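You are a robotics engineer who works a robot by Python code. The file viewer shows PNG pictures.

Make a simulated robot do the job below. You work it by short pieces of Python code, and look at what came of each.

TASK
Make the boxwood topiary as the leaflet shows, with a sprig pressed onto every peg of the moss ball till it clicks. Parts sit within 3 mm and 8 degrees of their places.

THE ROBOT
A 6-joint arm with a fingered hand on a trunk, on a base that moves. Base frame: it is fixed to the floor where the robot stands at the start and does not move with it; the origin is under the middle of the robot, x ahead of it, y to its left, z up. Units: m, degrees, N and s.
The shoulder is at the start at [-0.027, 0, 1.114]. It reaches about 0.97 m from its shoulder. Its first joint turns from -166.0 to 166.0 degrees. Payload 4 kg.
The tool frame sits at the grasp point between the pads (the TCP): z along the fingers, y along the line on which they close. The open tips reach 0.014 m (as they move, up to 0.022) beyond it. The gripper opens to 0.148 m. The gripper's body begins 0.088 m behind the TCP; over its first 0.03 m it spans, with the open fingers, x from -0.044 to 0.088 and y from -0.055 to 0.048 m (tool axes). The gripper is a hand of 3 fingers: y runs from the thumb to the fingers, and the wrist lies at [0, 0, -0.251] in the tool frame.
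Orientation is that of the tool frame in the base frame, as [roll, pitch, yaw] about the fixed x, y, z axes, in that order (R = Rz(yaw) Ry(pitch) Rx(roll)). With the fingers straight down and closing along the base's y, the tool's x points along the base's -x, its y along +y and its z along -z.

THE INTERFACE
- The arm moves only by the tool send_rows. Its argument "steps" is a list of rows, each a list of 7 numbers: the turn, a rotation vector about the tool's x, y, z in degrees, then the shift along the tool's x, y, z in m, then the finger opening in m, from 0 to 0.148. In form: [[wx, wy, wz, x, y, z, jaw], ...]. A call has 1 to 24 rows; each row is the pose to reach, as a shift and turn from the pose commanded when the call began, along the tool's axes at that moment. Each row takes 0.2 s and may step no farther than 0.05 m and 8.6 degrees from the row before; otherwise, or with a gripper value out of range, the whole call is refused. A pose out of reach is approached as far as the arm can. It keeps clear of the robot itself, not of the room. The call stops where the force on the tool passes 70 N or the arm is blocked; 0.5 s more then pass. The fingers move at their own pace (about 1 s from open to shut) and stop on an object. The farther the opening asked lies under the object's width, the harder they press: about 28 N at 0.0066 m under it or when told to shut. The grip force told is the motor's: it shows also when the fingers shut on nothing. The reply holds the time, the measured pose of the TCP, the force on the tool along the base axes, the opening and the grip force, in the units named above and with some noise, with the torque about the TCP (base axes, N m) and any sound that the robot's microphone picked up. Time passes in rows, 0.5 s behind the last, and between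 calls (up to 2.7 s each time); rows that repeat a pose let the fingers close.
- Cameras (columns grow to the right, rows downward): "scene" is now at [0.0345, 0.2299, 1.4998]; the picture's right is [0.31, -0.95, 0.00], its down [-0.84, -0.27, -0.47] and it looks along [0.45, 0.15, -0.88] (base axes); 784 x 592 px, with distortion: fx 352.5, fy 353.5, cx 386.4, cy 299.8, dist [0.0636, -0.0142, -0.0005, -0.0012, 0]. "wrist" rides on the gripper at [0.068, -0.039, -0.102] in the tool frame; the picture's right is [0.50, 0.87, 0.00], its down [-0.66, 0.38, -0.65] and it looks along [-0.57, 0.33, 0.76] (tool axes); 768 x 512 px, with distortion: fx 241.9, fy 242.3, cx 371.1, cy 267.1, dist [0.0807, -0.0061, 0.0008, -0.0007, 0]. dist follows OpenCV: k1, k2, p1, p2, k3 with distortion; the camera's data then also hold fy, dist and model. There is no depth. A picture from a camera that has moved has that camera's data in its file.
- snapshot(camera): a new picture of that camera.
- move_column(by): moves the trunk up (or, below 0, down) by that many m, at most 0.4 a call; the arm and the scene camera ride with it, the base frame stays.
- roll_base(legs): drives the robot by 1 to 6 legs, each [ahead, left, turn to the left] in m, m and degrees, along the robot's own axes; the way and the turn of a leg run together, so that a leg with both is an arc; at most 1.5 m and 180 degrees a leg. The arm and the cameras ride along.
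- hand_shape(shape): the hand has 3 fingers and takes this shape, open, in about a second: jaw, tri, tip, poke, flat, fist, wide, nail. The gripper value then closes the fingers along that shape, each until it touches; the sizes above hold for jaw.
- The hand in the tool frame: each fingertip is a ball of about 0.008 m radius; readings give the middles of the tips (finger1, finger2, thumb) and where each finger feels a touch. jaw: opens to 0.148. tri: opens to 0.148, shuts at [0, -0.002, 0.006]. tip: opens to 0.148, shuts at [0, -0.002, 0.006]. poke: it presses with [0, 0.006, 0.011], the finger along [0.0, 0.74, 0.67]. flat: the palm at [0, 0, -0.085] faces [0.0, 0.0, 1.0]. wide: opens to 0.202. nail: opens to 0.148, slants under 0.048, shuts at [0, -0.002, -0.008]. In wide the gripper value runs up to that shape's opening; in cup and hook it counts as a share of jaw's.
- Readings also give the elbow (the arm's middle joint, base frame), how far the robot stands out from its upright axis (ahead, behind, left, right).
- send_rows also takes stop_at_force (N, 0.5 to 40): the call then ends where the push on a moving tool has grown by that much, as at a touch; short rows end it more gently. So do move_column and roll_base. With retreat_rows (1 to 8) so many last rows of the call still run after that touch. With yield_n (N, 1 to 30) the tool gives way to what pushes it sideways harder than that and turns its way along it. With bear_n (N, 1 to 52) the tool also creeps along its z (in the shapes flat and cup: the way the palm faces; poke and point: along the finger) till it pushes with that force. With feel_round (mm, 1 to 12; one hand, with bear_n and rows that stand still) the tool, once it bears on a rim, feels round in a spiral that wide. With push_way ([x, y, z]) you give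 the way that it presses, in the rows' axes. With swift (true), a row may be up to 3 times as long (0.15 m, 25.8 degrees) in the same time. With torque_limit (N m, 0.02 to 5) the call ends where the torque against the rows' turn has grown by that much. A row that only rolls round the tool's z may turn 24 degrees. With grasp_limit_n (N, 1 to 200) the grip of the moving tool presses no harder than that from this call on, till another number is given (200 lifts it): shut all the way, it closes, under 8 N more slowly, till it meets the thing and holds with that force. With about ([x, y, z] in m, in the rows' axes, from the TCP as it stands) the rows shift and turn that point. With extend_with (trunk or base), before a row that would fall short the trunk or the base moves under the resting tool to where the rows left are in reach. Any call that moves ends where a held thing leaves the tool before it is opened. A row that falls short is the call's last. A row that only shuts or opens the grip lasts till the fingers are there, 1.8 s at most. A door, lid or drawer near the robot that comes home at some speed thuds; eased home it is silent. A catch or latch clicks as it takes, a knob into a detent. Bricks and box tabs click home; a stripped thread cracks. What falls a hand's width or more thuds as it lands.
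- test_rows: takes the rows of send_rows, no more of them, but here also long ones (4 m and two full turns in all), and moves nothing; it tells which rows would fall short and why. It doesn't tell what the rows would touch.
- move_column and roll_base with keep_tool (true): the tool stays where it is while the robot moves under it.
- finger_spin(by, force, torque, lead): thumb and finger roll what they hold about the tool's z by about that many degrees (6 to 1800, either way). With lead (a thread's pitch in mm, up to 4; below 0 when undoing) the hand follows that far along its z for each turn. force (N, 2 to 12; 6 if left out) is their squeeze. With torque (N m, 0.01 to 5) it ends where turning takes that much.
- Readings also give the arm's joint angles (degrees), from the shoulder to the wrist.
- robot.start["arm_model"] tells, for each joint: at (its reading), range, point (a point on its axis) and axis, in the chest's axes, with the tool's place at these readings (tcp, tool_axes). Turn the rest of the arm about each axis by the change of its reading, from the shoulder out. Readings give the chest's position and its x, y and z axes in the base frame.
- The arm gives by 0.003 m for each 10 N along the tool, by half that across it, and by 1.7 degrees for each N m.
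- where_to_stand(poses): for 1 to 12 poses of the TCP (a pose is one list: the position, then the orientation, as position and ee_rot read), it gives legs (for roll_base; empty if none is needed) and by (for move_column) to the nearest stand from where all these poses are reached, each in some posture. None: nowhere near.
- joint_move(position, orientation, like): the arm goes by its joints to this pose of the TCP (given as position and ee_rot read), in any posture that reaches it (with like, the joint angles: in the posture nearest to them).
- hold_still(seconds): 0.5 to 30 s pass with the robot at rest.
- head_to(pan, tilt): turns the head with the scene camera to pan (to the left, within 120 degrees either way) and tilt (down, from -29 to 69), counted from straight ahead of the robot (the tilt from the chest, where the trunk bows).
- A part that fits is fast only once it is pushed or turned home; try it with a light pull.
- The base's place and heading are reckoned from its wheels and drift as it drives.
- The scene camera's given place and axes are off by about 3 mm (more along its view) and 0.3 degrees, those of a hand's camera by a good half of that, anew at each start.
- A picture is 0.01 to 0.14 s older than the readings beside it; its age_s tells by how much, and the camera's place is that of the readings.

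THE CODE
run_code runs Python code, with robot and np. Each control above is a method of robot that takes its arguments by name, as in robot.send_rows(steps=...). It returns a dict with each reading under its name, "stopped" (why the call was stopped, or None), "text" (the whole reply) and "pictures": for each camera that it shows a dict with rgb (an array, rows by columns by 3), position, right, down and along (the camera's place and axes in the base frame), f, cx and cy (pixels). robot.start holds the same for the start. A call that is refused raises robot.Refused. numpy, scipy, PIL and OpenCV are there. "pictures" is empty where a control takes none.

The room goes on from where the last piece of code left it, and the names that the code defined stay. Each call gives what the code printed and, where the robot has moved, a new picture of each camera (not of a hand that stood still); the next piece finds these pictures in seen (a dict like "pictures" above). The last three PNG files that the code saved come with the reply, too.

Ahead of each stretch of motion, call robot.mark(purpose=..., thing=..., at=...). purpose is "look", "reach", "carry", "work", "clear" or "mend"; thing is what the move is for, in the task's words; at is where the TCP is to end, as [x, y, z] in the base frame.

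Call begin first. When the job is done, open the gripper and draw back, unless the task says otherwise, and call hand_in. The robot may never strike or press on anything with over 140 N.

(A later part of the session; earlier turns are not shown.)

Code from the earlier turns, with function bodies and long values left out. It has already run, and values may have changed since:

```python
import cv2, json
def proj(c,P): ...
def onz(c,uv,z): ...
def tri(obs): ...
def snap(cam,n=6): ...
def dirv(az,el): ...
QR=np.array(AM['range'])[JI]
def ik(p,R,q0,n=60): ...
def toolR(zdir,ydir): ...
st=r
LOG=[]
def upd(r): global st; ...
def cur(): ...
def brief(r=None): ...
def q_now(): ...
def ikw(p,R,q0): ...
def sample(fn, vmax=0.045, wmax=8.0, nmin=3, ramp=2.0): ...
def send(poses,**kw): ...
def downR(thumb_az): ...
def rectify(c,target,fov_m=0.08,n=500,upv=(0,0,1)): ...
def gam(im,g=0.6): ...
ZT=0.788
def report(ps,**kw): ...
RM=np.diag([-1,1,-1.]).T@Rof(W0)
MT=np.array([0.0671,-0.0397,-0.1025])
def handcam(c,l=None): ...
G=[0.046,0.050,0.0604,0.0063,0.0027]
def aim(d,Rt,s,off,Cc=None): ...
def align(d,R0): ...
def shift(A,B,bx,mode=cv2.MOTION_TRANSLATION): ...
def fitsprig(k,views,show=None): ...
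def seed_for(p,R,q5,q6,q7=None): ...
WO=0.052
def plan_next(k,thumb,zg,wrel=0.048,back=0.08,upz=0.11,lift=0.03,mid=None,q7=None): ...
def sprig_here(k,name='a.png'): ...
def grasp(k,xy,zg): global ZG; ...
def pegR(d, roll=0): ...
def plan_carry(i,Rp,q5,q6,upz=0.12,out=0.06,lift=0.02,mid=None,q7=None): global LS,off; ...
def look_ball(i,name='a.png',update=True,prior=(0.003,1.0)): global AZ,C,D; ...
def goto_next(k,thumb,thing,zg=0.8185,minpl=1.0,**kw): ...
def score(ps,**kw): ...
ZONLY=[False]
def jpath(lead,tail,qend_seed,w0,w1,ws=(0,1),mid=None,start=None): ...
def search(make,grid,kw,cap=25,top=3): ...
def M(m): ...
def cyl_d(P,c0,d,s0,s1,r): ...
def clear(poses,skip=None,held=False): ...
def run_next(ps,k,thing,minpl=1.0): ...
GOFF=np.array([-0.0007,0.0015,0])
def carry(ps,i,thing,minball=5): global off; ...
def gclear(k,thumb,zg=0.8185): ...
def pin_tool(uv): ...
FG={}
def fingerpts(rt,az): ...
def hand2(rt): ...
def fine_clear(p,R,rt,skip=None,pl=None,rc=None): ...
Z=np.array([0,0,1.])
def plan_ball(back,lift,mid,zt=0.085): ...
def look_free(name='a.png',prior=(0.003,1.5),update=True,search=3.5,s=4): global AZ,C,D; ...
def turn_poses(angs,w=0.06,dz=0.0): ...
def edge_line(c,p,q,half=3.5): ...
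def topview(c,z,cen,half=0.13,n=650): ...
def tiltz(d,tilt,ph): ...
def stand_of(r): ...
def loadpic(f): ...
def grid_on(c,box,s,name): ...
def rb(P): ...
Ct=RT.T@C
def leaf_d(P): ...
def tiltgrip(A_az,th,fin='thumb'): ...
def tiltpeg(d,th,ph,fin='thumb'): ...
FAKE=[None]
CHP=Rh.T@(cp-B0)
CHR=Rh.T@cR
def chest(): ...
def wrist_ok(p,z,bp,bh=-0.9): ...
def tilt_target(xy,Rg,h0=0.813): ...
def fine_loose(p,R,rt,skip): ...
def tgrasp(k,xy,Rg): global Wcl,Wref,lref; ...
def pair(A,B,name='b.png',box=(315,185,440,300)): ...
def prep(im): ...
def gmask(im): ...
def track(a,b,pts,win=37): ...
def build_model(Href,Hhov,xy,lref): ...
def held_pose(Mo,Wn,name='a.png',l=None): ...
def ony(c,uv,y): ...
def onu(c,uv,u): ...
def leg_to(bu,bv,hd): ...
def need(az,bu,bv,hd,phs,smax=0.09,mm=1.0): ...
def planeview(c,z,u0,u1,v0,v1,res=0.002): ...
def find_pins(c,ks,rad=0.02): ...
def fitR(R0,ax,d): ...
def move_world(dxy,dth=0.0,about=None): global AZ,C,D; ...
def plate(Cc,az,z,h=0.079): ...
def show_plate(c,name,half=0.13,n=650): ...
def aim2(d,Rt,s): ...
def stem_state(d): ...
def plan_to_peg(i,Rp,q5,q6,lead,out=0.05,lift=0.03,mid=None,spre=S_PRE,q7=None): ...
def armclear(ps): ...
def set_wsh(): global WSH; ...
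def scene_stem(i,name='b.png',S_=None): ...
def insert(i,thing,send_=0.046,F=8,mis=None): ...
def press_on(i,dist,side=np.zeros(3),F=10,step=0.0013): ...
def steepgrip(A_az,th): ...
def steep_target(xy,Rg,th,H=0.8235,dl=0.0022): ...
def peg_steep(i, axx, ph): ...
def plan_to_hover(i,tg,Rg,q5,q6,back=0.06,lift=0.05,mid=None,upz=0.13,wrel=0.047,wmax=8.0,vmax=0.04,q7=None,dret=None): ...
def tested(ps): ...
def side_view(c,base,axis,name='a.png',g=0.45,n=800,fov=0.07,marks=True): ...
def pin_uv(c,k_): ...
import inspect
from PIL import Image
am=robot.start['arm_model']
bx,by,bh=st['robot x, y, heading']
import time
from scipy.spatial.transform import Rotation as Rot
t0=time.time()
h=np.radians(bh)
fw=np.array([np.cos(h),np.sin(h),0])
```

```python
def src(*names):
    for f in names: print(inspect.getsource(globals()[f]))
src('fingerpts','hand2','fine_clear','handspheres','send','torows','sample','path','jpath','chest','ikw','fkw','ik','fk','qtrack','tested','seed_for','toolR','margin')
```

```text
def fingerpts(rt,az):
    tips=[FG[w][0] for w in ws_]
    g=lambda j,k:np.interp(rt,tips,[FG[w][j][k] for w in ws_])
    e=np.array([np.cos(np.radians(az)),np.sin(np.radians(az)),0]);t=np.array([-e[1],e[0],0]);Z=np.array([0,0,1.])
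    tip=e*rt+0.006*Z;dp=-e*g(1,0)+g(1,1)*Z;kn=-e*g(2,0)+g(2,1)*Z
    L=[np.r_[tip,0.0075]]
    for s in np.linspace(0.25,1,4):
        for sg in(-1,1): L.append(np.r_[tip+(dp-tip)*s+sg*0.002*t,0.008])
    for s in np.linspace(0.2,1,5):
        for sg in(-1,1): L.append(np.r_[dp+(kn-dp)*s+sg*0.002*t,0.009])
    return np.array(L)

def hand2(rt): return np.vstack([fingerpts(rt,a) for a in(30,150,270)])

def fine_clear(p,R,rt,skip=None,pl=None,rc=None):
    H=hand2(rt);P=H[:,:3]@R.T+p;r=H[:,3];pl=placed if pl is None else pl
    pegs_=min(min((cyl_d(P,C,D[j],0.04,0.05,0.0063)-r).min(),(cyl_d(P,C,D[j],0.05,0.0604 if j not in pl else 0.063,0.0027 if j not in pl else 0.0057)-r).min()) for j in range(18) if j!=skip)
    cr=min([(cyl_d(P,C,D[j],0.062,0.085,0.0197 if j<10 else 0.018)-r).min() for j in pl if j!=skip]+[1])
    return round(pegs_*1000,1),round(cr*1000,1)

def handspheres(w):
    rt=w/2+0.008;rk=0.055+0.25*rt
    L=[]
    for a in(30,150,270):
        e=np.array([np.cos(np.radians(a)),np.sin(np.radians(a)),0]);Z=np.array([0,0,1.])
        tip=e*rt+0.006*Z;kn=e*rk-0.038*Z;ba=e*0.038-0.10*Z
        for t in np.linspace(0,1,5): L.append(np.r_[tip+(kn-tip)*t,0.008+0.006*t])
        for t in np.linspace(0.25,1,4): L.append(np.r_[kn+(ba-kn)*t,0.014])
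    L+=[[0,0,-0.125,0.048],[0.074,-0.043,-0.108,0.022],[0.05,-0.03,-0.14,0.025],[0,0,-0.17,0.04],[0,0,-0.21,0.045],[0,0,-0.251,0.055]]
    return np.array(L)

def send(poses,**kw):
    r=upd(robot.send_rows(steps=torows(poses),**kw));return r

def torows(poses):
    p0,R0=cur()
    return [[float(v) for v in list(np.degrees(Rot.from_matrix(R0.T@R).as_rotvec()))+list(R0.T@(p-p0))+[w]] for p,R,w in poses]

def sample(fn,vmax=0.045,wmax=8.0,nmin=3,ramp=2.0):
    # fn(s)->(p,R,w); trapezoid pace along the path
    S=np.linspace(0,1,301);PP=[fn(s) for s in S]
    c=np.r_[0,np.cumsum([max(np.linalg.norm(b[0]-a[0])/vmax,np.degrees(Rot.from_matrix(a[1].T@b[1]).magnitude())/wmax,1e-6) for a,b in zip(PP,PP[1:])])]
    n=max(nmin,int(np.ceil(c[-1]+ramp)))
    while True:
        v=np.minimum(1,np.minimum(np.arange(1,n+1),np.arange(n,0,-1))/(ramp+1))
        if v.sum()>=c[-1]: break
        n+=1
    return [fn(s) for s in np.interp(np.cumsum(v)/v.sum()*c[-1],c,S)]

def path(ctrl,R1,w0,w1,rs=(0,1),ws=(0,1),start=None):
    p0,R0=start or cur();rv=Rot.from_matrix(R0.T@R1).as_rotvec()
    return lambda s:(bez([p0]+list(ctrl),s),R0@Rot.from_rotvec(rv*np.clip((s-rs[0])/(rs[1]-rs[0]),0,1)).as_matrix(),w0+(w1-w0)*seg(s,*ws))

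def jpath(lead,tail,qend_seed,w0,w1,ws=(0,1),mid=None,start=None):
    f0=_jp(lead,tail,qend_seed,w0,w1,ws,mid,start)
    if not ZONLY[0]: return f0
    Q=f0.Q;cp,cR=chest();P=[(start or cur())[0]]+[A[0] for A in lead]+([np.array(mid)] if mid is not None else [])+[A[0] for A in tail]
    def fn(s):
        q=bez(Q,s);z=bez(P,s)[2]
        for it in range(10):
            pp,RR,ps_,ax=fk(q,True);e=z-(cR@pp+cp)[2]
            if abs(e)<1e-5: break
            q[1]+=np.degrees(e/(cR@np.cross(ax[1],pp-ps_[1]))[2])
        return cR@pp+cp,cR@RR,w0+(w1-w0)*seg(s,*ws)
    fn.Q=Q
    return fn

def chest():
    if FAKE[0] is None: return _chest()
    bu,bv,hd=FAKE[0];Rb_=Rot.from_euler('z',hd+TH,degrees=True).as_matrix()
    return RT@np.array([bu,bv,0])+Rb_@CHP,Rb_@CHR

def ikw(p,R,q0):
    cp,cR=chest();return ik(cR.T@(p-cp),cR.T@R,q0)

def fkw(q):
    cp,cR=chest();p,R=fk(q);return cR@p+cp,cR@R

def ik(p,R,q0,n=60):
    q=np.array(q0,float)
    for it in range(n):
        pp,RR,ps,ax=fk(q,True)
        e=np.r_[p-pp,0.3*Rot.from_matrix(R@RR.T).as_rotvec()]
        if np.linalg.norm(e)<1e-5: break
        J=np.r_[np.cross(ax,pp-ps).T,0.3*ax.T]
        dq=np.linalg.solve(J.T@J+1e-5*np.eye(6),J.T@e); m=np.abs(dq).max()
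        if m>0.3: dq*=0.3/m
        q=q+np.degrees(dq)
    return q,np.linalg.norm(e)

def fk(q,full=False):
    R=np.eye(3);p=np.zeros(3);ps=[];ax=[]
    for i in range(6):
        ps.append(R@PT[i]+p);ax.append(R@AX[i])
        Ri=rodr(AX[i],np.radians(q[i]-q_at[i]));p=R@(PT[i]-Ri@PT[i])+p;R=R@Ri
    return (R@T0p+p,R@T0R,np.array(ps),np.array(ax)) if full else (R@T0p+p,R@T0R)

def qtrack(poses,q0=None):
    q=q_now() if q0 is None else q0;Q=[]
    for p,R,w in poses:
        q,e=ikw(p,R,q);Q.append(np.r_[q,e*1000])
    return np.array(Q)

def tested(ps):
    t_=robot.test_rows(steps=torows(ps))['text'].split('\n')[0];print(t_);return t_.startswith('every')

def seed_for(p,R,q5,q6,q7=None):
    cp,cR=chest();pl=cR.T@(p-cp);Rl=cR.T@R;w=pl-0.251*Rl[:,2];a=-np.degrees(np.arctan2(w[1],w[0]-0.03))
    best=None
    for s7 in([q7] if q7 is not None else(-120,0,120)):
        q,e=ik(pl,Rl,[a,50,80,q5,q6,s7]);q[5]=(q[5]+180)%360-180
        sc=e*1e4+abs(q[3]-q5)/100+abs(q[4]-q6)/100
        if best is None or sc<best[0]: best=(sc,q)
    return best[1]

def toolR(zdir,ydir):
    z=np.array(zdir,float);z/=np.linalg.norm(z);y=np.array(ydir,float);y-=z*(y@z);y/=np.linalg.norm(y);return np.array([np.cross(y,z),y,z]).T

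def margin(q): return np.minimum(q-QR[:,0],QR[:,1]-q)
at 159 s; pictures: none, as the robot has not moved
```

```python
print(FG); print(QR); print(MT,RM); print(CHP,CHR); print(G); print(GOFF,WO,ZT,ZONLY,WSH,Ct)
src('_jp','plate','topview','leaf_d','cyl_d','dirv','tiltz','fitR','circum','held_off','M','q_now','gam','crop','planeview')
for l in LOG:
    if l.get('finger_force',0)>3 and 0.01<l['gripper_width']<0.07 and 'touch' in l:
        print(l['t'],l['gripper_width'],l['finger_force'],np.round(np.array(l['fingertips'])*1000,1).tolist(),np.round(np.array(l['touch'])*1000,1).tolist()) if l['t']>125 else None
```

```text
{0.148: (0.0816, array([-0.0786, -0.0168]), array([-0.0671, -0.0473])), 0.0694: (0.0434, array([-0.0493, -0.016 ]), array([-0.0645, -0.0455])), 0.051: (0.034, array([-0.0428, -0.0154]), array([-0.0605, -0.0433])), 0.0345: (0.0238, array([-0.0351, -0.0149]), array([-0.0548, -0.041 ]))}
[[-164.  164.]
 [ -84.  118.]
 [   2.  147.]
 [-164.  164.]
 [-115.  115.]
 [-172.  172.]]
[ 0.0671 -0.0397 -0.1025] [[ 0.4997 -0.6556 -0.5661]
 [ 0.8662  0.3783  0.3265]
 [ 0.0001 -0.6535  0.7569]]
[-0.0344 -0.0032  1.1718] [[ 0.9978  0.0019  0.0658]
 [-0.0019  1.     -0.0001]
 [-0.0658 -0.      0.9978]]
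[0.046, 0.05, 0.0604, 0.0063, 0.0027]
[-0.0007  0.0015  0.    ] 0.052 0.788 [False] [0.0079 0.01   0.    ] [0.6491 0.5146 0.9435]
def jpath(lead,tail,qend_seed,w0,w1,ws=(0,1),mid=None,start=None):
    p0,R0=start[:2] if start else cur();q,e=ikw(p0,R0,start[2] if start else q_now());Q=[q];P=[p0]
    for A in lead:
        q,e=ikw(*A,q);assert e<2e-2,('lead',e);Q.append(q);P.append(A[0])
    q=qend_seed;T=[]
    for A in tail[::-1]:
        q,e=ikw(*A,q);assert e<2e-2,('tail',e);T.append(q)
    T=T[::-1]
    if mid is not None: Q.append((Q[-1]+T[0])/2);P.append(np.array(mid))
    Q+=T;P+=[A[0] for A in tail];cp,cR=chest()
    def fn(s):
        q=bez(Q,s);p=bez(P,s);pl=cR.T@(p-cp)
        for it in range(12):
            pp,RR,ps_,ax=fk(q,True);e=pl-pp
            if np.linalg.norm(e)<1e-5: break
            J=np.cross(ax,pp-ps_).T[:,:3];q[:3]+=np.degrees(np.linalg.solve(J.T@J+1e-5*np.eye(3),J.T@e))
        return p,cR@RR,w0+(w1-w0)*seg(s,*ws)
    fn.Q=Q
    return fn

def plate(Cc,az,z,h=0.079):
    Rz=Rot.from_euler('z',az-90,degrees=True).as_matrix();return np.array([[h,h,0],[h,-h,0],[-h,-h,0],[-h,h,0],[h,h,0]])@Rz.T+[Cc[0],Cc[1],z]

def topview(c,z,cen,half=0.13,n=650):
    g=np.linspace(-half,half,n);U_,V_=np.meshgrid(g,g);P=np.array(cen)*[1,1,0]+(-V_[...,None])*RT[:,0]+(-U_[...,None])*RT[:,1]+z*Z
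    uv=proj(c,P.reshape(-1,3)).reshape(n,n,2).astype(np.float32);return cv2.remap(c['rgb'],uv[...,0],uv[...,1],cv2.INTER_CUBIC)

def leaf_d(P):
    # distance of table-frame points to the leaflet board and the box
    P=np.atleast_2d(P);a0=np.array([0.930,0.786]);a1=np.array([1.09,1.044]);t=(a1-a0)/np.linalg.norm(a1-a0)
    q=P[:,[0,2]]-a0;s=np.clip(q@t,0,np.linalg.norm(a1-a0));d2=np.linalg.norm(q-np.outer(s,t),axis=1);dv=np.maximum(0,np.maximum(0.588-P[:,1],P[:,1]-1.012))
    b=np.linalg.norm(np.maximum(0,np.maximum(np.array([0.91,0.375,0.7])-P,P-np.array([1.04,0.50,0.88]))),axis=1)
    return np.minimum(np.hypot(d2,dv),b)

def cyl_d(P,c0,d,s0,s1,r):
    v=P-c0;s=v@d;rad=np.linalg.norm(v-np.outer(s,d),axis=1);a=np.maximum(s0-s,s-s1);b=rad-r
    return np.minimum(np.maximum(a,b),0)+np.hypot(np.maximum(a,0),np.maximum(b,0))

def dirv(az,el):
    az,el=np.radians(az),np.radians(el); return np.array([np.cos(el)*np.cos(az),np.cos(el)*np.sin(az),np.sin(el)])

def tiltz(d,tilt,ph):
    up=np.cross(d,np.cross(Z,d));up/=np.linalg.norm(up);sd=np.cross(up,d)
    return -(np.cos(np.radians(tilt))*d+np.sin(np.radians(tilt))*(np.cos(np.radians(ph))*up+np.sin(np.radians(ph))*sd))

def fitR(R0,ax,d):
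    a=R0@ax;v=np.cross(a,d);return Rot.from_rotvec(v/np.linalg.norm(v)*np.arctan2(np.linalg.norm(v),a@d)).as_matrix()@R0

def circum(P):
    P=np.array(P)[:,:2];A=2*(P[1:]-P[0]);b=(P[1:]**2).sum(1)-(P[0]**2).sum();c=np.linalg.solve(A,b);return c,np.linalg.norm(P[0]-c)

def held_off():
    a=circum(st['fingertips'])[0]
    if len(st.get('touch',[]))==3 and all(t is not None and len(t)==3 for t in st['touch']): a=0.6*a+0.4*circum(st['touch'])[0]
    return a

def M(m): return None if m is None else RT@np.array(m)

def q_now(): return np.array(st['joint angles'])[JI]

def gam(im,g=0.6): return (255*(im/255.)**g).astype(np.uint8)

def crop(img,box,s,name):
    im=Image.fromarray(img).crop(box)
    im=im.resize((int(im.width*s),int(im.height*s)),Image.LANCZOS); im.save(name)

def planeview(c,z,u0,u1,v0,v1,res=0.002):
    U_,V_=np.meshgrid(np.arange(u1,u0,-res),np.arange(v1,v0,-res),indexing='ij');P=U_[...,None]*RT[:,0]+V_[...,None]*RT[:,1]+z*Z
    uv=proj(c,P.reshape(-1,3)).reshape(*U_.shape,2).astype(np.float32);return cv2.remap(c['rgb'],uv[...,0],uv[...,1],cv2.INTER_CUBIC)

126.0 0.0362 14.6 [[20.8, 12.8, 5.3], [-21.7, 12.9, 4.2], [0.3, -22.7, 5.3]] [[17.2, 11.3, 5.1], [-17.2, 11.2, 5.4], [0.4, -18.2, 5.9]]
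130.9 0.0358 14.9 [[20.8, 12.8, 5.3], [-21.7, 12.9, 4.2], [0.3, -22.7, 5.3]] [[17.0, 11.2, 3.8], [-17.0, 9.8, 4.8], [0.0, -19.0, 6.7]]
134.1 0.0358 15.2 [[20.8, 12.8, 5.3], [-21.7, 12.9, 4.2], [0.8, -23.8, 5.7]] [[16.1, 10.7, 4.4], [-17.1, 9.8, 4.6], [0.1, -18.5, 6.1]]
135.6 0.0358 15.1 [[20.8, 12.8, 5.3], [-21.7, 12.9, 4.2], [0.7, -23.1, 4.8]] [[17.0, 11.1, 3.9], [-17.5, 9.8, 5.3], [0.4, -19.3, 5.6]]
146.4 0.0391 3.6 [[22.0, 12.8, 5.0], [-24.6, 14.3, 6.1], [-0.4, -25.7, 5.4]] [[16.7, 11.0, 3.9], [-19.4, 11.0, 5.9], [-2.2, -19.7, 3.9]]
at 159 s; pictures: none, as the robot has not moved
```

```python
sc=snap('scene',4)
def floorview(c,x0,x1,y0,y1,res=0.005,z=0.0,name='a.png',marks=[]):
    X,Y=np.meshgrid(np.arange(x1,x0,-res),np.arange(y1,y0,-res),indexing='ij');P=np.stack([X,Y,np.full_like(X,z)],-1).reshape(-1,3)
    v=P-c['position'];ok=(v@c['along'])/np.linalg.norm(v,axis=1)>0.5
    uv=proj(c,P);uv[~ok]=-100;uv=uv.reshape(*X.shape,2).astype(np.float32)
    im=cv2.remap(c['rgb'],uv[...,0],uv[...,1],cv2.INTER_CUBIC).copy()
    for (x,y,r_) in marks: cv2.circle(im,(int((y1-y)/res),int((x1-x)/res)),int(r_/res),(255,0,0),1)
    if name: Image.fromarray(im).save(name)
    return im
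floorview(sc,-1.5,1.5,-3.6,1.4,0.004,marks=[(bx,by,0.26),(0.02,-2.44,0.06),(-0.15,-0.45,0.26),(-0.05,-1.7,0.26)]);
```

```text
at 159 s; pictures: a.png
```

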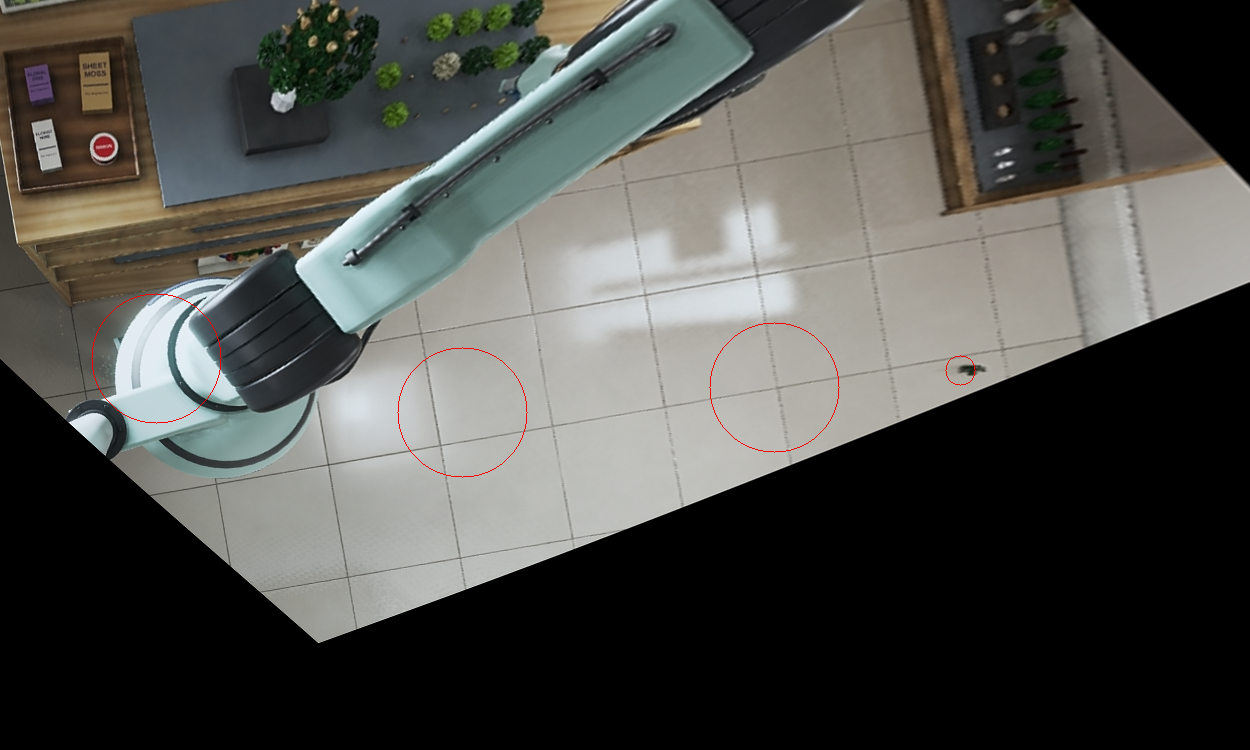

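```python
FAKE[0]=None
p0,R0=cur();q0=q_now();print(q0)
cp,cR=chest()
dirh=(p0-[bx,by,0])*[1,1,0];dirh/=np.linalg.norm(dirh)
pt=np.array([bx,by,1.0])+0.46*dirh
best=None
for th in range(0,360,15):
    Rg=downR(th);q=seed_for(pt,Rg,0,60)
    d_=np.abs(q-q0).sum()
    if best is None or d_<best[0]: best=(d_,th,q)
print(best)
Rg=downR(best[1])
fn=jpath([(p0+0.04*Z,R0),(p0+0.10*Z-0.02*dirh,R0)],[(pt,Rg)],best[2],0.0,0.052,ws=(0.3,1.0))
ps=sample(fn);report(ps);print(tested(ps))
```

```text
[  71.2   69.9   63.6   48.8   18.4 -121.6]
(np.float64(164.93073834498125), 240, array([  68.9649,   25.9157,  111.2014,    5.3865,   41.6295, -126.0669]))
[[  72   68   65   48   19 -121    0  277  250   28   42]
 [  72   64   69   45   20 -119    0  283  256   50   68]
 [  72   58   75   40   23 -119    0  271  244   91   97]
 [  72   52   82   36   25 -119    0  246  218  122  117]
 [  72   47   88   31   28 -120    0  224  197  135  134]
 [  72   42   93   25   31 -121    0  208  182  137  149]
 [  72   37   98   20   34 -122    0  200  172  151  163]
 [  71   33  103   15   36 -124    0  198  171  162  175]
 [  70   29  107   10   39 -125    0  185  159  175  187]
 [  69   27  110    7   41 -126    0  173  147  186  194]
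 [  69   26  111    5   42 -126    0  168  142  193  198]]
every row is in reach
True
at 159 s; pictures: scene, wrist
```

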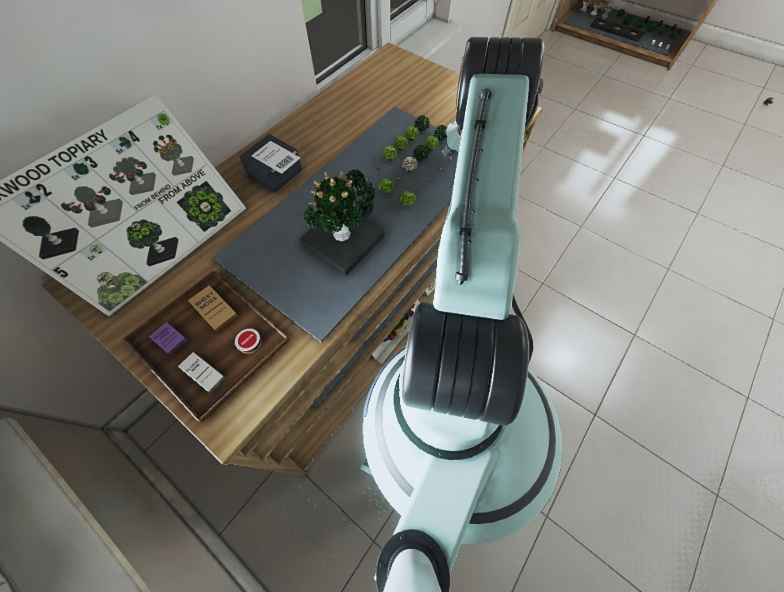

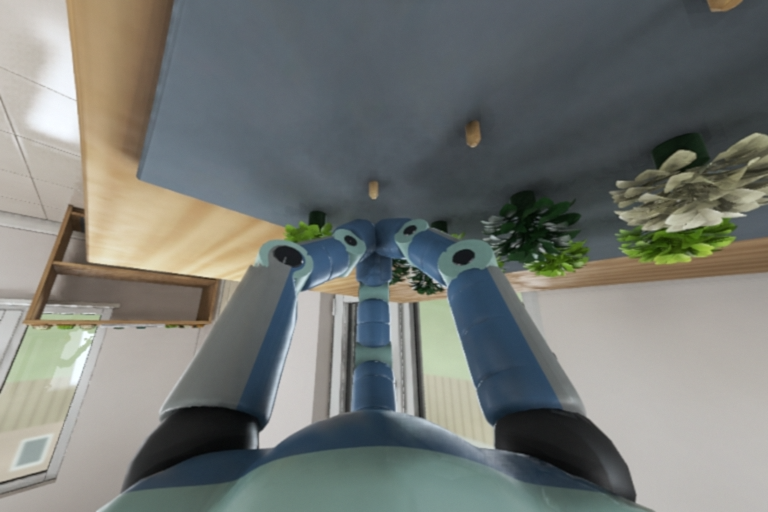

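```python
def legs_xy(goals,start=None):
    x,y,h=start or st['robot x, y, heading'];L=[]
    for X,Y,H in goals:
        t=H-h;v=Rot.from_euler('z',-(h+t/2),degrees=True).as_matrix()@np.array([X-x,Y-y,0]);s=np.sinc(np.radians(t/2)/np.pi)
        L.append([float(v[0]/s),float(v[1]/s),float(t)]);x,y,h=X,Y,H
    return L
robot.mark(purpose="mend",thing="fallen dark sprig on the floor",at=[float(v) for v in pt])
send(ps);brief()
L=legs_xy([(-0.18,-0.35,-5),(0.0,-1.65,-50)]);print(L)
robot.mark(purpose="mend",thing="fallen dark sprig on the floor",at=[-0.22,-2.05,1.0])
upd(robot.roll_base(legs=L));print(st['text'])
```

```text
t: 161.7 | position: [0.3561, 0.4166, 1.0014] | ee_rot: [179.8, 0.2, 160.6] | ft_force: [0.8, -0.2, -0.3] | torque: [-0.03, -0.03, -0.01] | gripper_width: 0.0509 | finger_force: 0.1 | fingertips: [[0.0289, 0.0172, 0.0058], [-0.0286, 0.017, 0.0062], [-0.0001, -0.0344, 0.0065]] | joint angles: [68.9, 25.7, 0.0, 111.3, 5.7, 41.8, -126.1] | joints allow a turn about the tool's z of: [290.0, -40.0] | stops so far: 1
[[-0.370540435238667, -1.0971841250228285, -22.6], [0.779824286102179, -1.0980035189714195, -45.0]]
t: 181.0
position: [-0.2473, -2.0015, 1.0007]
ee_rot: [179.7, 0.1, 91.6]
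ft_force: [0.2, 0.3, 0.0]
torque: [0.0, 0.0, 0.01]
gripper_width: 0.0509
finger_force: 0.1
shape: jaw
fingertips: [[0.0289, 0.0172, 0.0058], [-0.0286, 0.017, 0.0062], [-0.0001, -0.0344, 0.0065]]
joint angles: [68.8, 25.8, 0.0, 111.1, 5.7, 42.0, -126.0]
elbow: [-0.1044, -1.7872, 1.4848]
trunk travel left (down, up): [-0.317, 0.0]
robot x, y, heading: [-0.0167, -1.6053, -51.4]
stands out: [0.26, 0.26, 0.328, 0.493]
chest position: [-0.0378, -1.5756, 1.1711]
chest axes: [[0.6211, -0.7809, -0.0666], [0.7827, 0.6224, 0.0002], [0.0413, -0.0523, 0.9978]]
head pan, tilt: [-60.0, 62.0]
stops so far: 1
cut short: leg 2
at 181 s; pictures: scene, wrist
```

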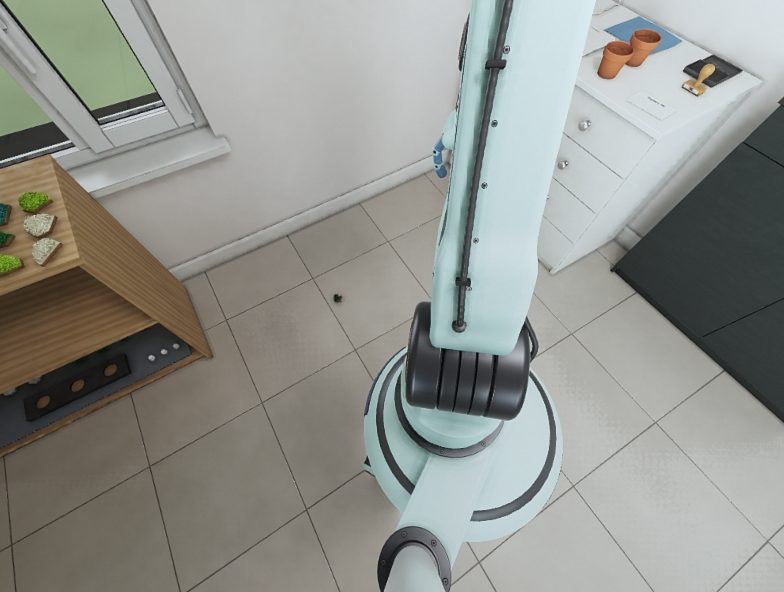

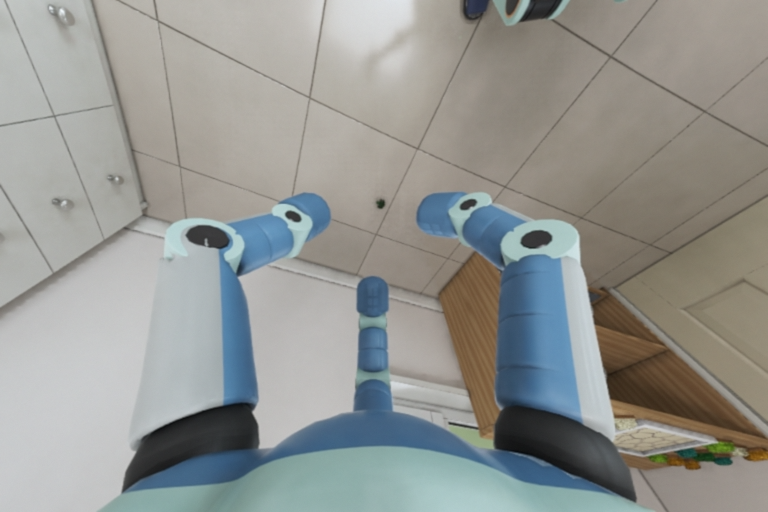

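```python
sc=snap('scene',8);wc=snap('wrist',8)
F0=onz(sc,(338,298),0.02);F1=onz(wc,(380,203),0.02);print(F0,F1,tri([(sc,(338,298)),(wc,(380,203))]))
a,_,_=rectify(sc,F0,0.14,500);b,_,_=rectify(wc,F1,0.14,500)
Image.fromarray(np.hstack([gam(a,0.6),gam(b,0.6)])).save('z.png')
print(sc['position'],wc['position'])
floorview(sc,-1.5,1.5,-3.4,-0.6,0.004,marks=[(st['robot x, y, heading'][0],st['robot x, y, heading'][1],0.26),(F0[0],F0[1],0.35)]);
```

```text
[ 0.0249 -2.3626  0.02  ] [ 0.0308 -2.3672  0.02  ] (array([ 0.0265, -2.3604,  0.0296]), [array([-0.4, -0.5]), array([ 0.1, -0.6])])
[ 0.1046 -1.5075  1.5542] [-0.2886 -1.9359  1.1033]
at 181 s; pictures: z.png, a.png
```

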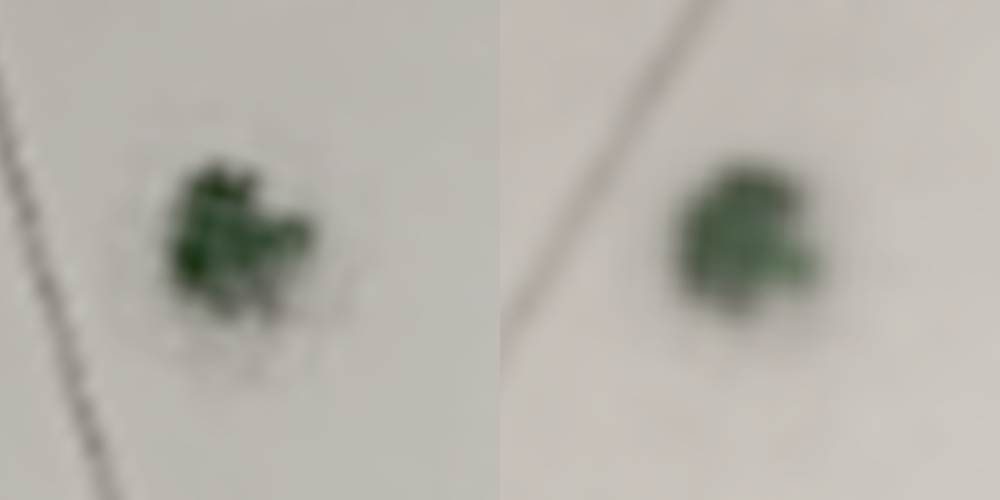

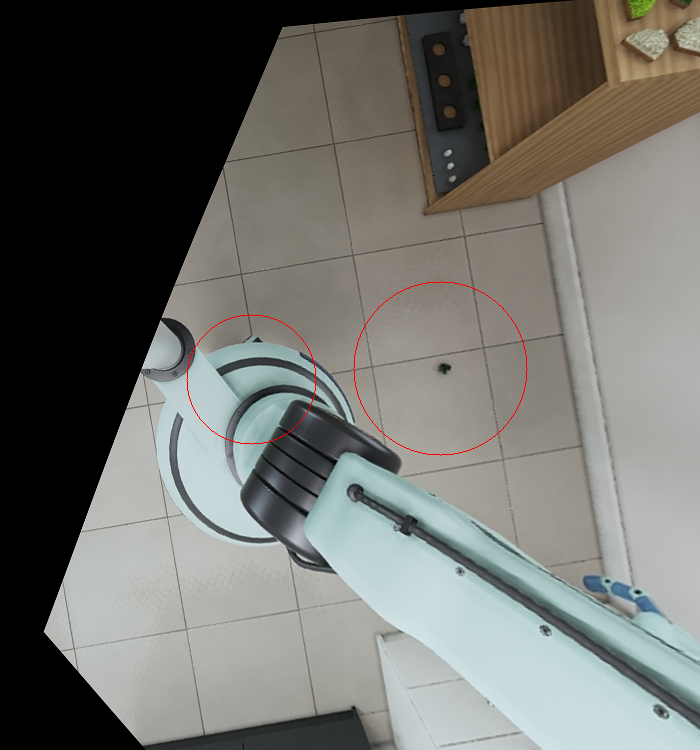

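```python
bx,by,bh=st['robot x, y, heading']
def eul(R): return [float(v) for v in Rot.from_matrix(R).as_euler('xyz',degrees=True)]
def sideR(a,lean,roll):
    # a: sprig axis (stem->top); hand comes from above, rolled about the axis, wrist leaning to the top side
    up=Z-a*(Z@a);up/=np.linalg.norm(up);sd=np.cross(up,a)
    h=np.cos(np.radians(roll))*up+np.sin(np.radians(roll))*sd
    back=np.cos(np.radians(lean))*h+np.sin(np.radians(lean))*a
    return toolR(-back,-a)
t0=time.time()
for rel in (0,30,45,60,80):   # base bearing from the sprig, counted from the sprig's top direction
  for ang in (0,20):
    row=[]
    for dist in (0.32,0.34,0.36,0.38):
        dr=dirv(bh-ang,0);p=np.array([bx,by,0.024])+dist*dr
        a=dirv(bh-ang+180-rel,0)
        ok=[]
        for roll in (0,10,20):
            Rg=sideR(a,16,roll);r=robot.where_to_stand(poses=[[float(v) for v in p]+eul(Rg)])
            ok.append('Y' if r.get('legs')==[] else ('l' if r.get('legs') else '-'))
        row.append(''.join(ok))
    print(rel,ang,row)
print(time.time()-t0)
```

```text
0 0 ['---', '---', 'YY-', 'YY-']
0 20 ['---', '---', 'YY-', 'YY-']
30 0 ['---', 'YY-', 'YYY', 'YYY']
30 20 ['---', 'YY-', 'YYY', 'YYY']
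45 0 ['Y--', 'YY-', 'YYY', '-YY']
45 20 ['Y--', 'YY-', 'YY-', '-YY']
60 0 ['YY-', 'YY-', '-YY', '-YY']
60 20 ['YY-', 'YY-', '-YY', '-YY']
80 0 ['Y--', '-YY', '-YY', '--Y']
80 20 ['Y--', '-YY', '-YY', '--Y']
22.410709381103516
at 181 s; pictures: scene, wrist
```

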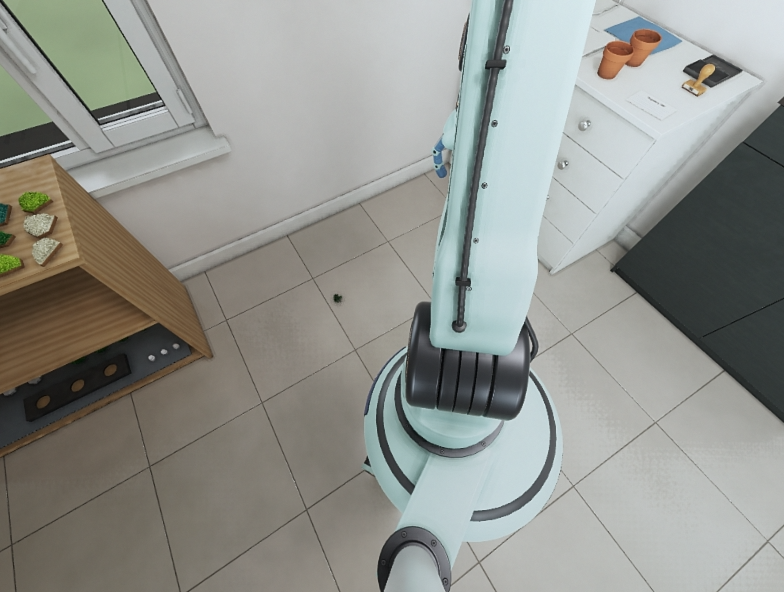

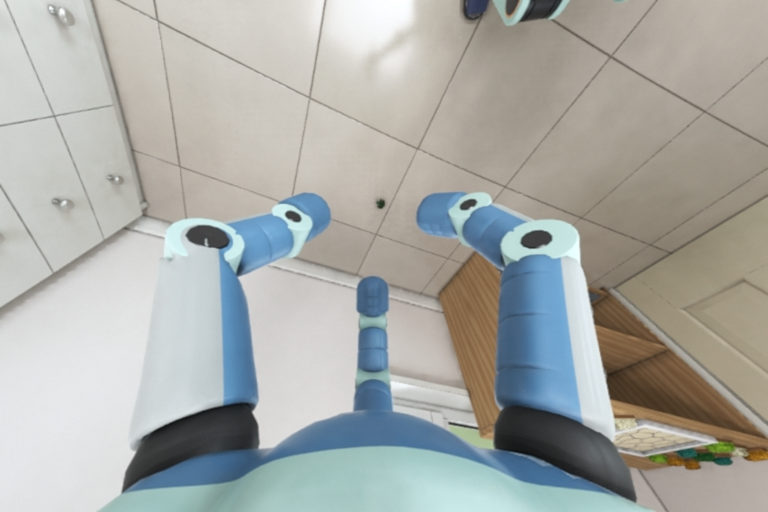

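```python
FS=np.array([0.027,-2.362,0.02])
goal=FS[:2]+0.368*dirv(60,0)[:2]
L=legs_xy([(goal[0],goal[1],-108)]);print(goal,L)
robot.mark(purpose="mend",thing="fallen dark sprig on the floor",at=[float(FS[0]),float(FS[1]),0.025])
upd(robot.roll_base(legs=L));print(st['text'])
if st['stopped'] is None:
    upd(robot.move_column(by=-0.317));print(st['text'])
```

```text
[ 0.211  -2.0433] [[0.49139576778450494, 0.15181275107029907, -56.6]]
t: 183.9
position: [-0.2468, -2.0756, 1.0002]
ee_rot: [179.8, -0.1, 36.4]
ft_force: [0.6, -0.1, -0.8]
torque: [0.05, 0.03, -0.01]
gripper_width: 0.0514
finger_force: 0.0
shape: jaw
fingertips: [[0.0289, 0.0172, 0.0058], [-0.0286, 0.017, 0.0062], [-0.0001, -0.0344, 0.0065]]
joint angles: [68.8, 25.9, 0.0, 111.1, 5.7, 41.9, -126.0]
elbow: [0.0096, -2.0646, 1.4833]
trunk travel left (down, up): [-0.317, 0.0]
robot x, y, heading: [0.2143, -2.0346, -106.7]
stands out: [0.26, 0.26, 0.329, 0.492]
chest position: [0.2233, -2.003, 1.1712]
chest axes: [[-0.2865, -0.9557, -0.0682], [0.9579, -0.2871, -0.0006], [-0.019, -0.0655, 0.9977]]
head pan, tilt: [-60.0, 62.0]
stops so far: 1
cut short: leg 1
t: 188.2
position: [-0.2464, -2.073, 0.6851]
ee_rot: [179.9, -0.2, 36.4]
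ft_force: [-0.1, 0.6, 0.0]
torque: [-0.04, 0.0, 0.05]
gripper_width: 0.0514
finger_force: 0.1
shape: jaw
fingertips: [[0.0289, 0.0172, 0.0058], [-0.0286, 0.017, 0.0062], [-0.0001, -0.0344, 0.0065]]
joint angles: [70.3, 22.2, 0.0, 110.5, 19.0, 44.3, -136.6]
elbow: [0.0156, -2.1072, 1.1581]
trunk travel left (down, up): [0.0, 0.317]
robot x, y, heading: [0.2143, -2.0346, -106.7]
stands out: [0.26, 0.307, 0.328, 0.493]
chest position: [0.2245, -1.9968, 0.8572]
chest axes: [[-0.2786, -0.9294, -0.2422], [0.9579, -0.2871, 0.0], [-0.0695, -0.232, 0.9702]]
head pan, tilt: [-60.0, 62.0]
stops so far: 1
at 188 s; pictures: scene, wrist
```

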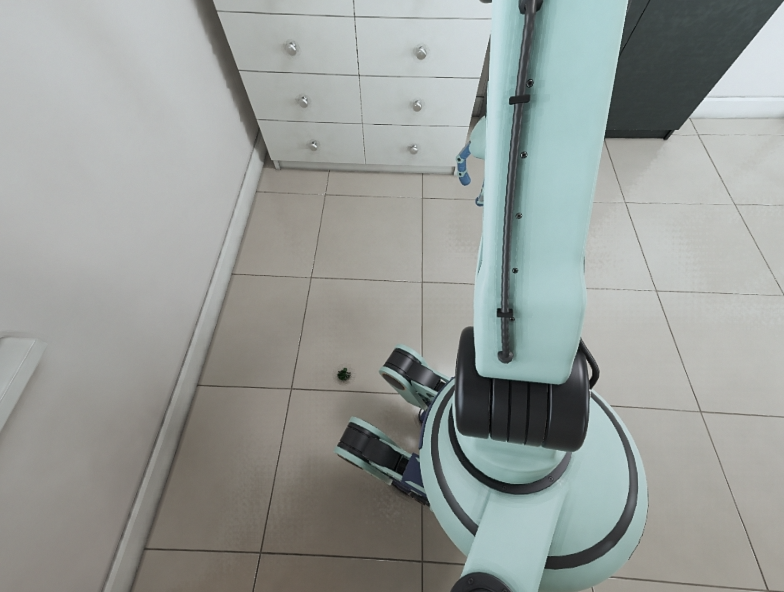

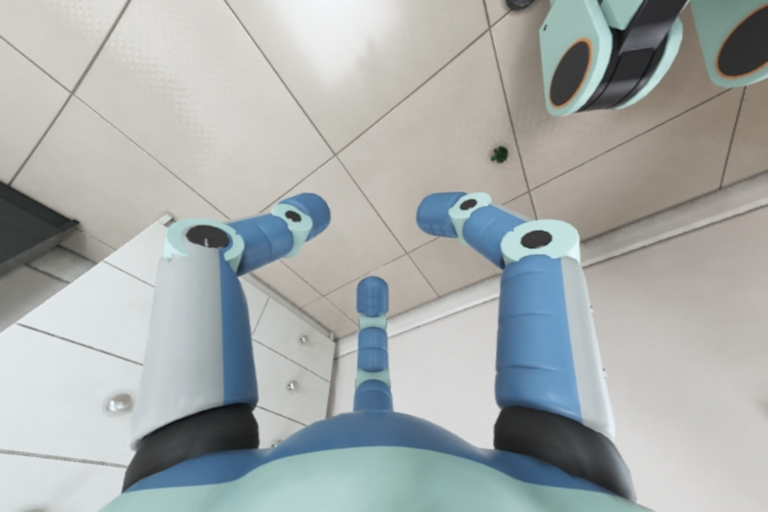

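```python
sc=snap('scene',8);wc=snap('wrist',8)
F0=onz(sc,(344,374),0.02);F1=onz(wc,(499.5,155),0.02);print(F0,F1,tri([(sc,(344,374)),(wc,(499.5,155))]))
def topv(c,cen,z,half=0.06,n=500):
    g=np.linspace(-half,half,n);X,Y=np.meshgrid(g,-g);P=np.stack([cen[0]+X,cen[1]+Y,np.full_like(X,z)],-1)
    uv=proj(c,P.reshape(-1,3)).reshape(n,n,2).astype(np.float32);return cv2.remap(c['rgb'],uv[...,0],uv[...,1],cv2.INTER_CUBIC)
Image.fromarray(np.hstack([gam(topv(sc,F0,0.02),0.6),gam(topv(wc,F0,0.02),0.6)])).save('z.png')
print(sc['position'],wc['position'])
bx,by,bh=st['robot x, y, heading'];print(np.linalg.norm(F0[:2]-[bx,by]),np.degrees(np.arctan2(F0[1]-by,F0[0]-bx))-bh)
```

```text
[ 0.0352 -2.3596  0.02  ] [ 0.0397 -2.3646  0.02  ] (array([ 0.037 , -2.359 ,  0.0294]), [array([-0.3, -0.2]), array([ 0.1, -0.5])])
[ 0.3436 -2.1341  1.2346] [-0.2152 -2.0015  0.7872]
0.3710386343854839 -12.160849569859863
at 188 s; pictures: z.png
```

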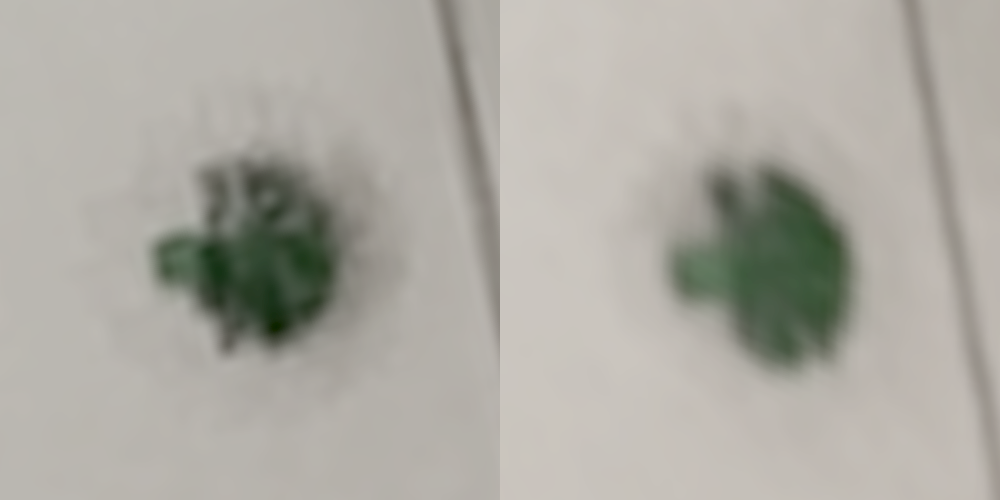

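```python
FS=np.array([0.037,-2.361,0.02]);aF=dirv(5,0)
RT_=0.024
def side_tcp(cen,a,Rg,df=0.003):
    # TCP for a side grip: core middle 'cen' midway between thumb and finger line, fingers df nearer to the hand than the axis
    h=-Rg[:,2]-a*(-Rg[:,2]@a);h/=np.linalg.norm(h)
    fm=np.array([0,RT_/2,0.006]);thb=np.array([0,-RT_,0.006])
    mid=Rg@((fm+thb)/2);f=Rg@fm
    return cen-a*(mid@a)-(f-a*(f@a))+df*h
for roll in (5,8,10,12,15):
    Rg=sideR(aF,16,roll);tg=side_tcp(FS,aF,Rg)
    out=[]
    for q5,q6 in ((0,20),(90,20),(-90,20),(0,-20)):
        q=seed_for(tg,Rg,q5,q6);_,e=ikw(tg,Rg,q)
        cp,cR=chest();q,e=ik(cR.T@(tg-cp),cR.T@Rg,[12,115,20,q5,q6,40]);out.append((q.round(0).tolist(),round(e*1000,1)))
    print(roll,tg.round(4),Rg[:,2].round(2),out)
    hv=tg-0.10*Rg[:,2];print('   hover',ikw(hv,Rg,[12,100,50,0,20,40]))
```

```text
5 [ 0.0329 -2.3609  0.0254] [-0.27 -0.11 -0.96] [([3.0, 110.0, 56.0, -132.0, 16.0, 198.0], np.float64(0.0)), ([3.0, 110.0, 56.0, 228.0, 16.0, -162.0], np.float64(0.0)), ([3.0, 110.0, 56.0, -132.0, 16.0, 198.0], np.float64(0.0)), ([3.0, 110.0, 56.0, 48.0, -16.0, 18.0], np.float64(0.0))]
   hover (array([   0.0195,   92.5012,   85.7715, -149.3122,   26.1722,  219.738 ]), np.float64(4.142334677412593e-06))
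8 [ 0.0328 -2.3606  0.0254] [-0.26 -0.16 -0.95] [([3.0, 110.0, 58.0, -146.0, 19.0, 212.0], np.float64(0.0)), ([3.0, 110.0, 58.0, 214.0, 19.0, -148.0], np.float64(0.0)), ([3.0, 110.0, 58.0, -146.0, 19.0, 212.0], np.float64(0.0)), ([3.0, 110.0, 58.0, 34.0, -19.0, 32.0], np.float64(0.0))]
   hover (array([  0.9432,  93.1499,  87.6003,  23.206 , -30.3727,  46.8786]), np.float64(2.24580137480233e-07))
10 [ 0.0328 -2.3604  0.0254] [-0.26 -0.19 -0.95] [([4.0, 110.0, 59.0, 27.0, -21.0, 39.0], np.float64(0.0)), ([4.0, 110.0, 59.0, 207.0, 21.0, -141.0], np.float64(0.0)), ([4.0, 110.0, 59.0, -153.0, 21.0, 219.0], np.float64(0.0)), ([4.0, 110.0, 59.0, 27.0, -21.0, 39.0], np.float64(0.0))]
   hover (array([  1.6004,  93.7183,  88.6023,  19.2525, -33.2882,  50.5221]), np.float64(9.303176910941947e-08))
12 [ 0.0328 -2.3602  0.0253] [-0.26 -0.22 -0.94] [([4.0, 110.0, 60.0, 22.0, -23.0, 45.0], np.float64(0.0)), ([4.0, 110.0, 60.0, 202.0, 23.0, -135.0], np.float64(0.0)), ([4.0, 110.0, 60.0, -158.0, 23.0, 225.0], np.float64(0.0)), ([4.0, 110.0, 60.0, 22.0, -23.0, 45.0], np.float64(0.0))]
   hover (array([  2.287 ,  94.3896,  89.4368,  15.8873, -36.2507,  53.514 ]), np.float64(2.2708318347962483e-07))
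15 [ 0.0328 -2.36    0.0253] [-0.25 -0.27 -0.93] [([5.0, 111.0, 61.0, 15.0, -26.0, 51.0], np.float64(0.0)), ([5.0, 111.0, 61.0, 195.0, 26.0, -129.0], np.float64(0.0)), ([5.0, 111.0, 61.0, -165.0, 26.0, 231.0], np.float64(0.0)), ([5.0, 111.0, 61.0, 15.0, -26.0, 51.0], np.float64(0.0))]
   hover (array([  3.3726,  95.5789,  90.3759,  11.642 , -40.7121,  57.0771]), np.float64(1.455466689053584e-07))
at 188 s; pictures: none, as the robot has not moved
```

```python
Rg=sideR(aF,16,8);tg=side_tcp(FS,aF,Rg);hv=tg+0.09*Z
qh,e=ikw(hv,Rg,[2,95,85,20,-30,48]);print(qh,e)
like=[float(v) for v in [qh[0],qh[1],0,qh[2],qh[3],qh[4],qh[5]]]
print(robot.where_to_stand(poses=[[float(v) for v in hv]+eul(Rg),[float(v) for v in tg]+eul(Rg)])['text'])
robot.mark(purpose="mend",thing="fallen dark sprig on the floor",at=[float(v) for v in tg])
try:
    upd(robot.joint_move(position=[float(v) for v in hv],orientation=eul(Rg),like=like));print(st['text'])
except robot.Refused as e: print('refused',e)
```

```text
[  3.6522  93.5825  83.0998  23.3558 -26.6111  43.6268] 8.061039472314168e-06
legs: []
by: 0.0
t: 191.8
position: [0.033, -2.3602, 0.116]
ee_rot: [164.0, -7.8, -85.0]
ft_force: [-0.5, -0.4, 0.6]
torque: [-0.04, -0.02, -0.01]
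gripper_width: 0.0508
finger_force: 0.1
shape: jaw
fingertips: [[0.0289, 0.0172, 0.0058], [-0.0286, 0.017, 0.0062], [-0.0001, -0.0344, 0.0065]]
joint angles: [3.5, 93.7, 0.0, 82.9, 23.8, -26.4, 43.3]
elbow: [0.0947, -2.349, 0.703]
trunk travel left (down, up): [0.0, 0.317]
robot x, y, heading: [0.2143, -2.0346, -106.7]
stands out: [0.423, 0.307, 0.328, 0.26]
chest position: [0.2245, -1.9969, 0.8573]
chest axes: [[-0.2786, -0.9294, -0.2423], [0.9579, -0.2871, -0.0001], [-0.0695, -0.2321, 0.9702]]
head pan, tilt: [-60.0, 62.0]
stops so far: 1
at 192 s; pictures: scene, wrist
```

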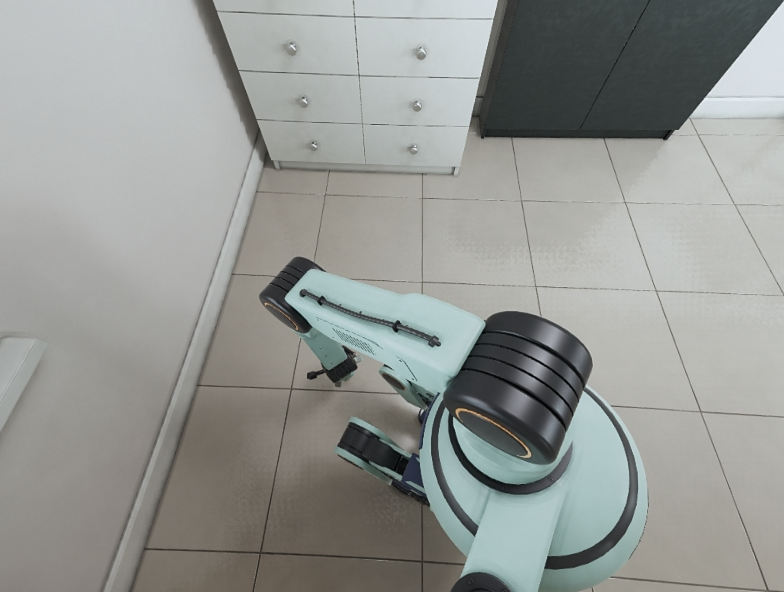

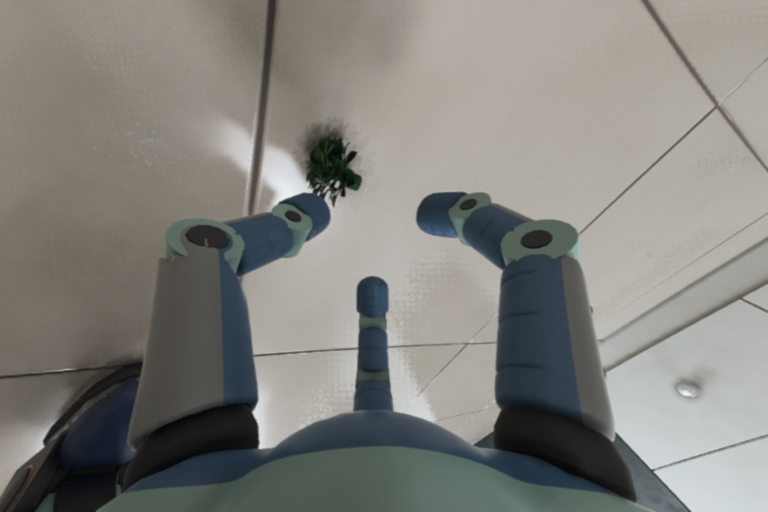

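```python
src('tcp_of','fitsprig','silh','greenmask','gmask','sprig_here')
H1=handcam(snap('wrist',8));L1=dict(st)
F2=onz(H1,(333,168),0.02);print(F2,H1['position'])
im,T_,U_=rectify(H1,F2,0.08,800,upv=(0,1,0))
Image.fromarray(gam(im,0.45)).save('z.png')
```

```text
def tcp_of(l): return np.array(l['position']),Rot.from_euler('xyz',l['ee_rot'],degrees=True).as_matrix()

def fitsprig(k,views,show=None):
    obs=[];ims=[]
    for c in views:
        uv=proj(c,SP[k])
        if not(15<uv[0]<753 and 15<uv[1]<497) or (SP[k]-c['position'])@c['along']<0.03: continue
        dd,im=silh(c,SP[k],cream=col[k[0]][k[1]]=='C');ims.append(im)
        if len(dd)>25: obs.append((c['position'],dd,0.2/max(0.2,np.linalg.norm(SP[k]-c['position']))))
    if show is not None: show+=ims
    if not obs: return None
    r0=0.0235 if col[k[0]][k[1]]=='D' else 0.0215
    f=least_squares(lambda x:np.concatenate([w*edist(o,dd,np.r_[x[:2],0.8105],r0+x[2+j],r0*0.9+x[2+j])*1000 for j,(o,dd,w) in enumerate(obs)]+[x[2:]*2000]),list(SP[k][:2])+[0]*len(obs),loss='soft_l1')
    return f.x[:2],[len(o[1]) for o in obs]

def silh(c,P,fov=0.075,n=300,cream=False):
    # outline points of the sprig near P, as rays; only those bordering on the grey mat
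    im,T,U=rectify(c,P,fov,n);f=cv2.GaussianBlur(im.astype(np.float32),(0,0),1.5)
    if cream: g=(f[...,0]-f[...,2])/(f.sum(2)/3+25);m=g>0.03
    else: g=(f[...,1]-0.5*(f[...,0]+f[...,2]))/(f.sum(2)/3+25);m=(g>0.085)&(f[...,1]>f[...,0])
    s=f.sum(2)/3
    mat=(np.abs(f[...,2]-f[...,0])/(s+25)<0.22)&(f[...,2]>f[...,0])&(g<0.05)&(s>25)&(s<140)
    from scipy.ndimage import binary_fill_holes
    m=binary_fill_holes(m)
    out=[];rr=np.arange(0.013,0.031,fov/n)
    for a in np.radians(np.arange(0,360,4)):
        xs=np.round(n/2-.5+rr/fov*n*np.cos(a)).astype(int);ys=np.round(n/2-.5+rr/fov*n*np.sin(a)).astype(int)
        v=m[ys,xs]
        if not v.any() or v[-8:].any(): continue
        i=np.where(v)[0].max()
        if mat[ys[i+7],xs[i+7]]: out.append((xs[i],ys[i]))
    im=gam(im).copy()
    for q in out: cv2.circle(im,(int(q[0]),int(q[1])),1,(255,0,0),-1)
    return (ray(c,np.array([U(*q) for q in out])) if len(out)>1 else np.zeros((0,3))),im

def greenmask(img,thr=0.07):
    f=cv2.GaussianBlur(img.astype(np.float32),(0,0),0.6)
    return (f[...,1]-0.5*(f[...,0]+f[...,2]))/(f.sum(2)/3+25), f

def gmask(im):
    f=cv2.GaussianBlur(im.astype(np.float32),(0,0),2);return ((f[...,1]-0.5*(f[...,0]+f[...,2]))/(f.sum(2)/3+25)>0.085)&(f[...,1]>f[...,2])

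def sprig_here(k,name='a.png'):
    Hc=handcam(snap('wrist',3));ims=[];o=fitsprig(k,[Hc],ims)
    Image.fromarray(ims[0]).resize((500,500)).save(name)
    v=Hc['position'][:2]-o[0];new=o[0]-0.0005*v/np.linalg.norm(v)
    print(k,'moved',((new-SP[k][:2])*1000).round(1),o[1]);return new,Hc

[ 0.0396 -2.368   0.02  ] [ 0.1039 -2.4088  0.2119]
at 192 s; pictures: z.png
```

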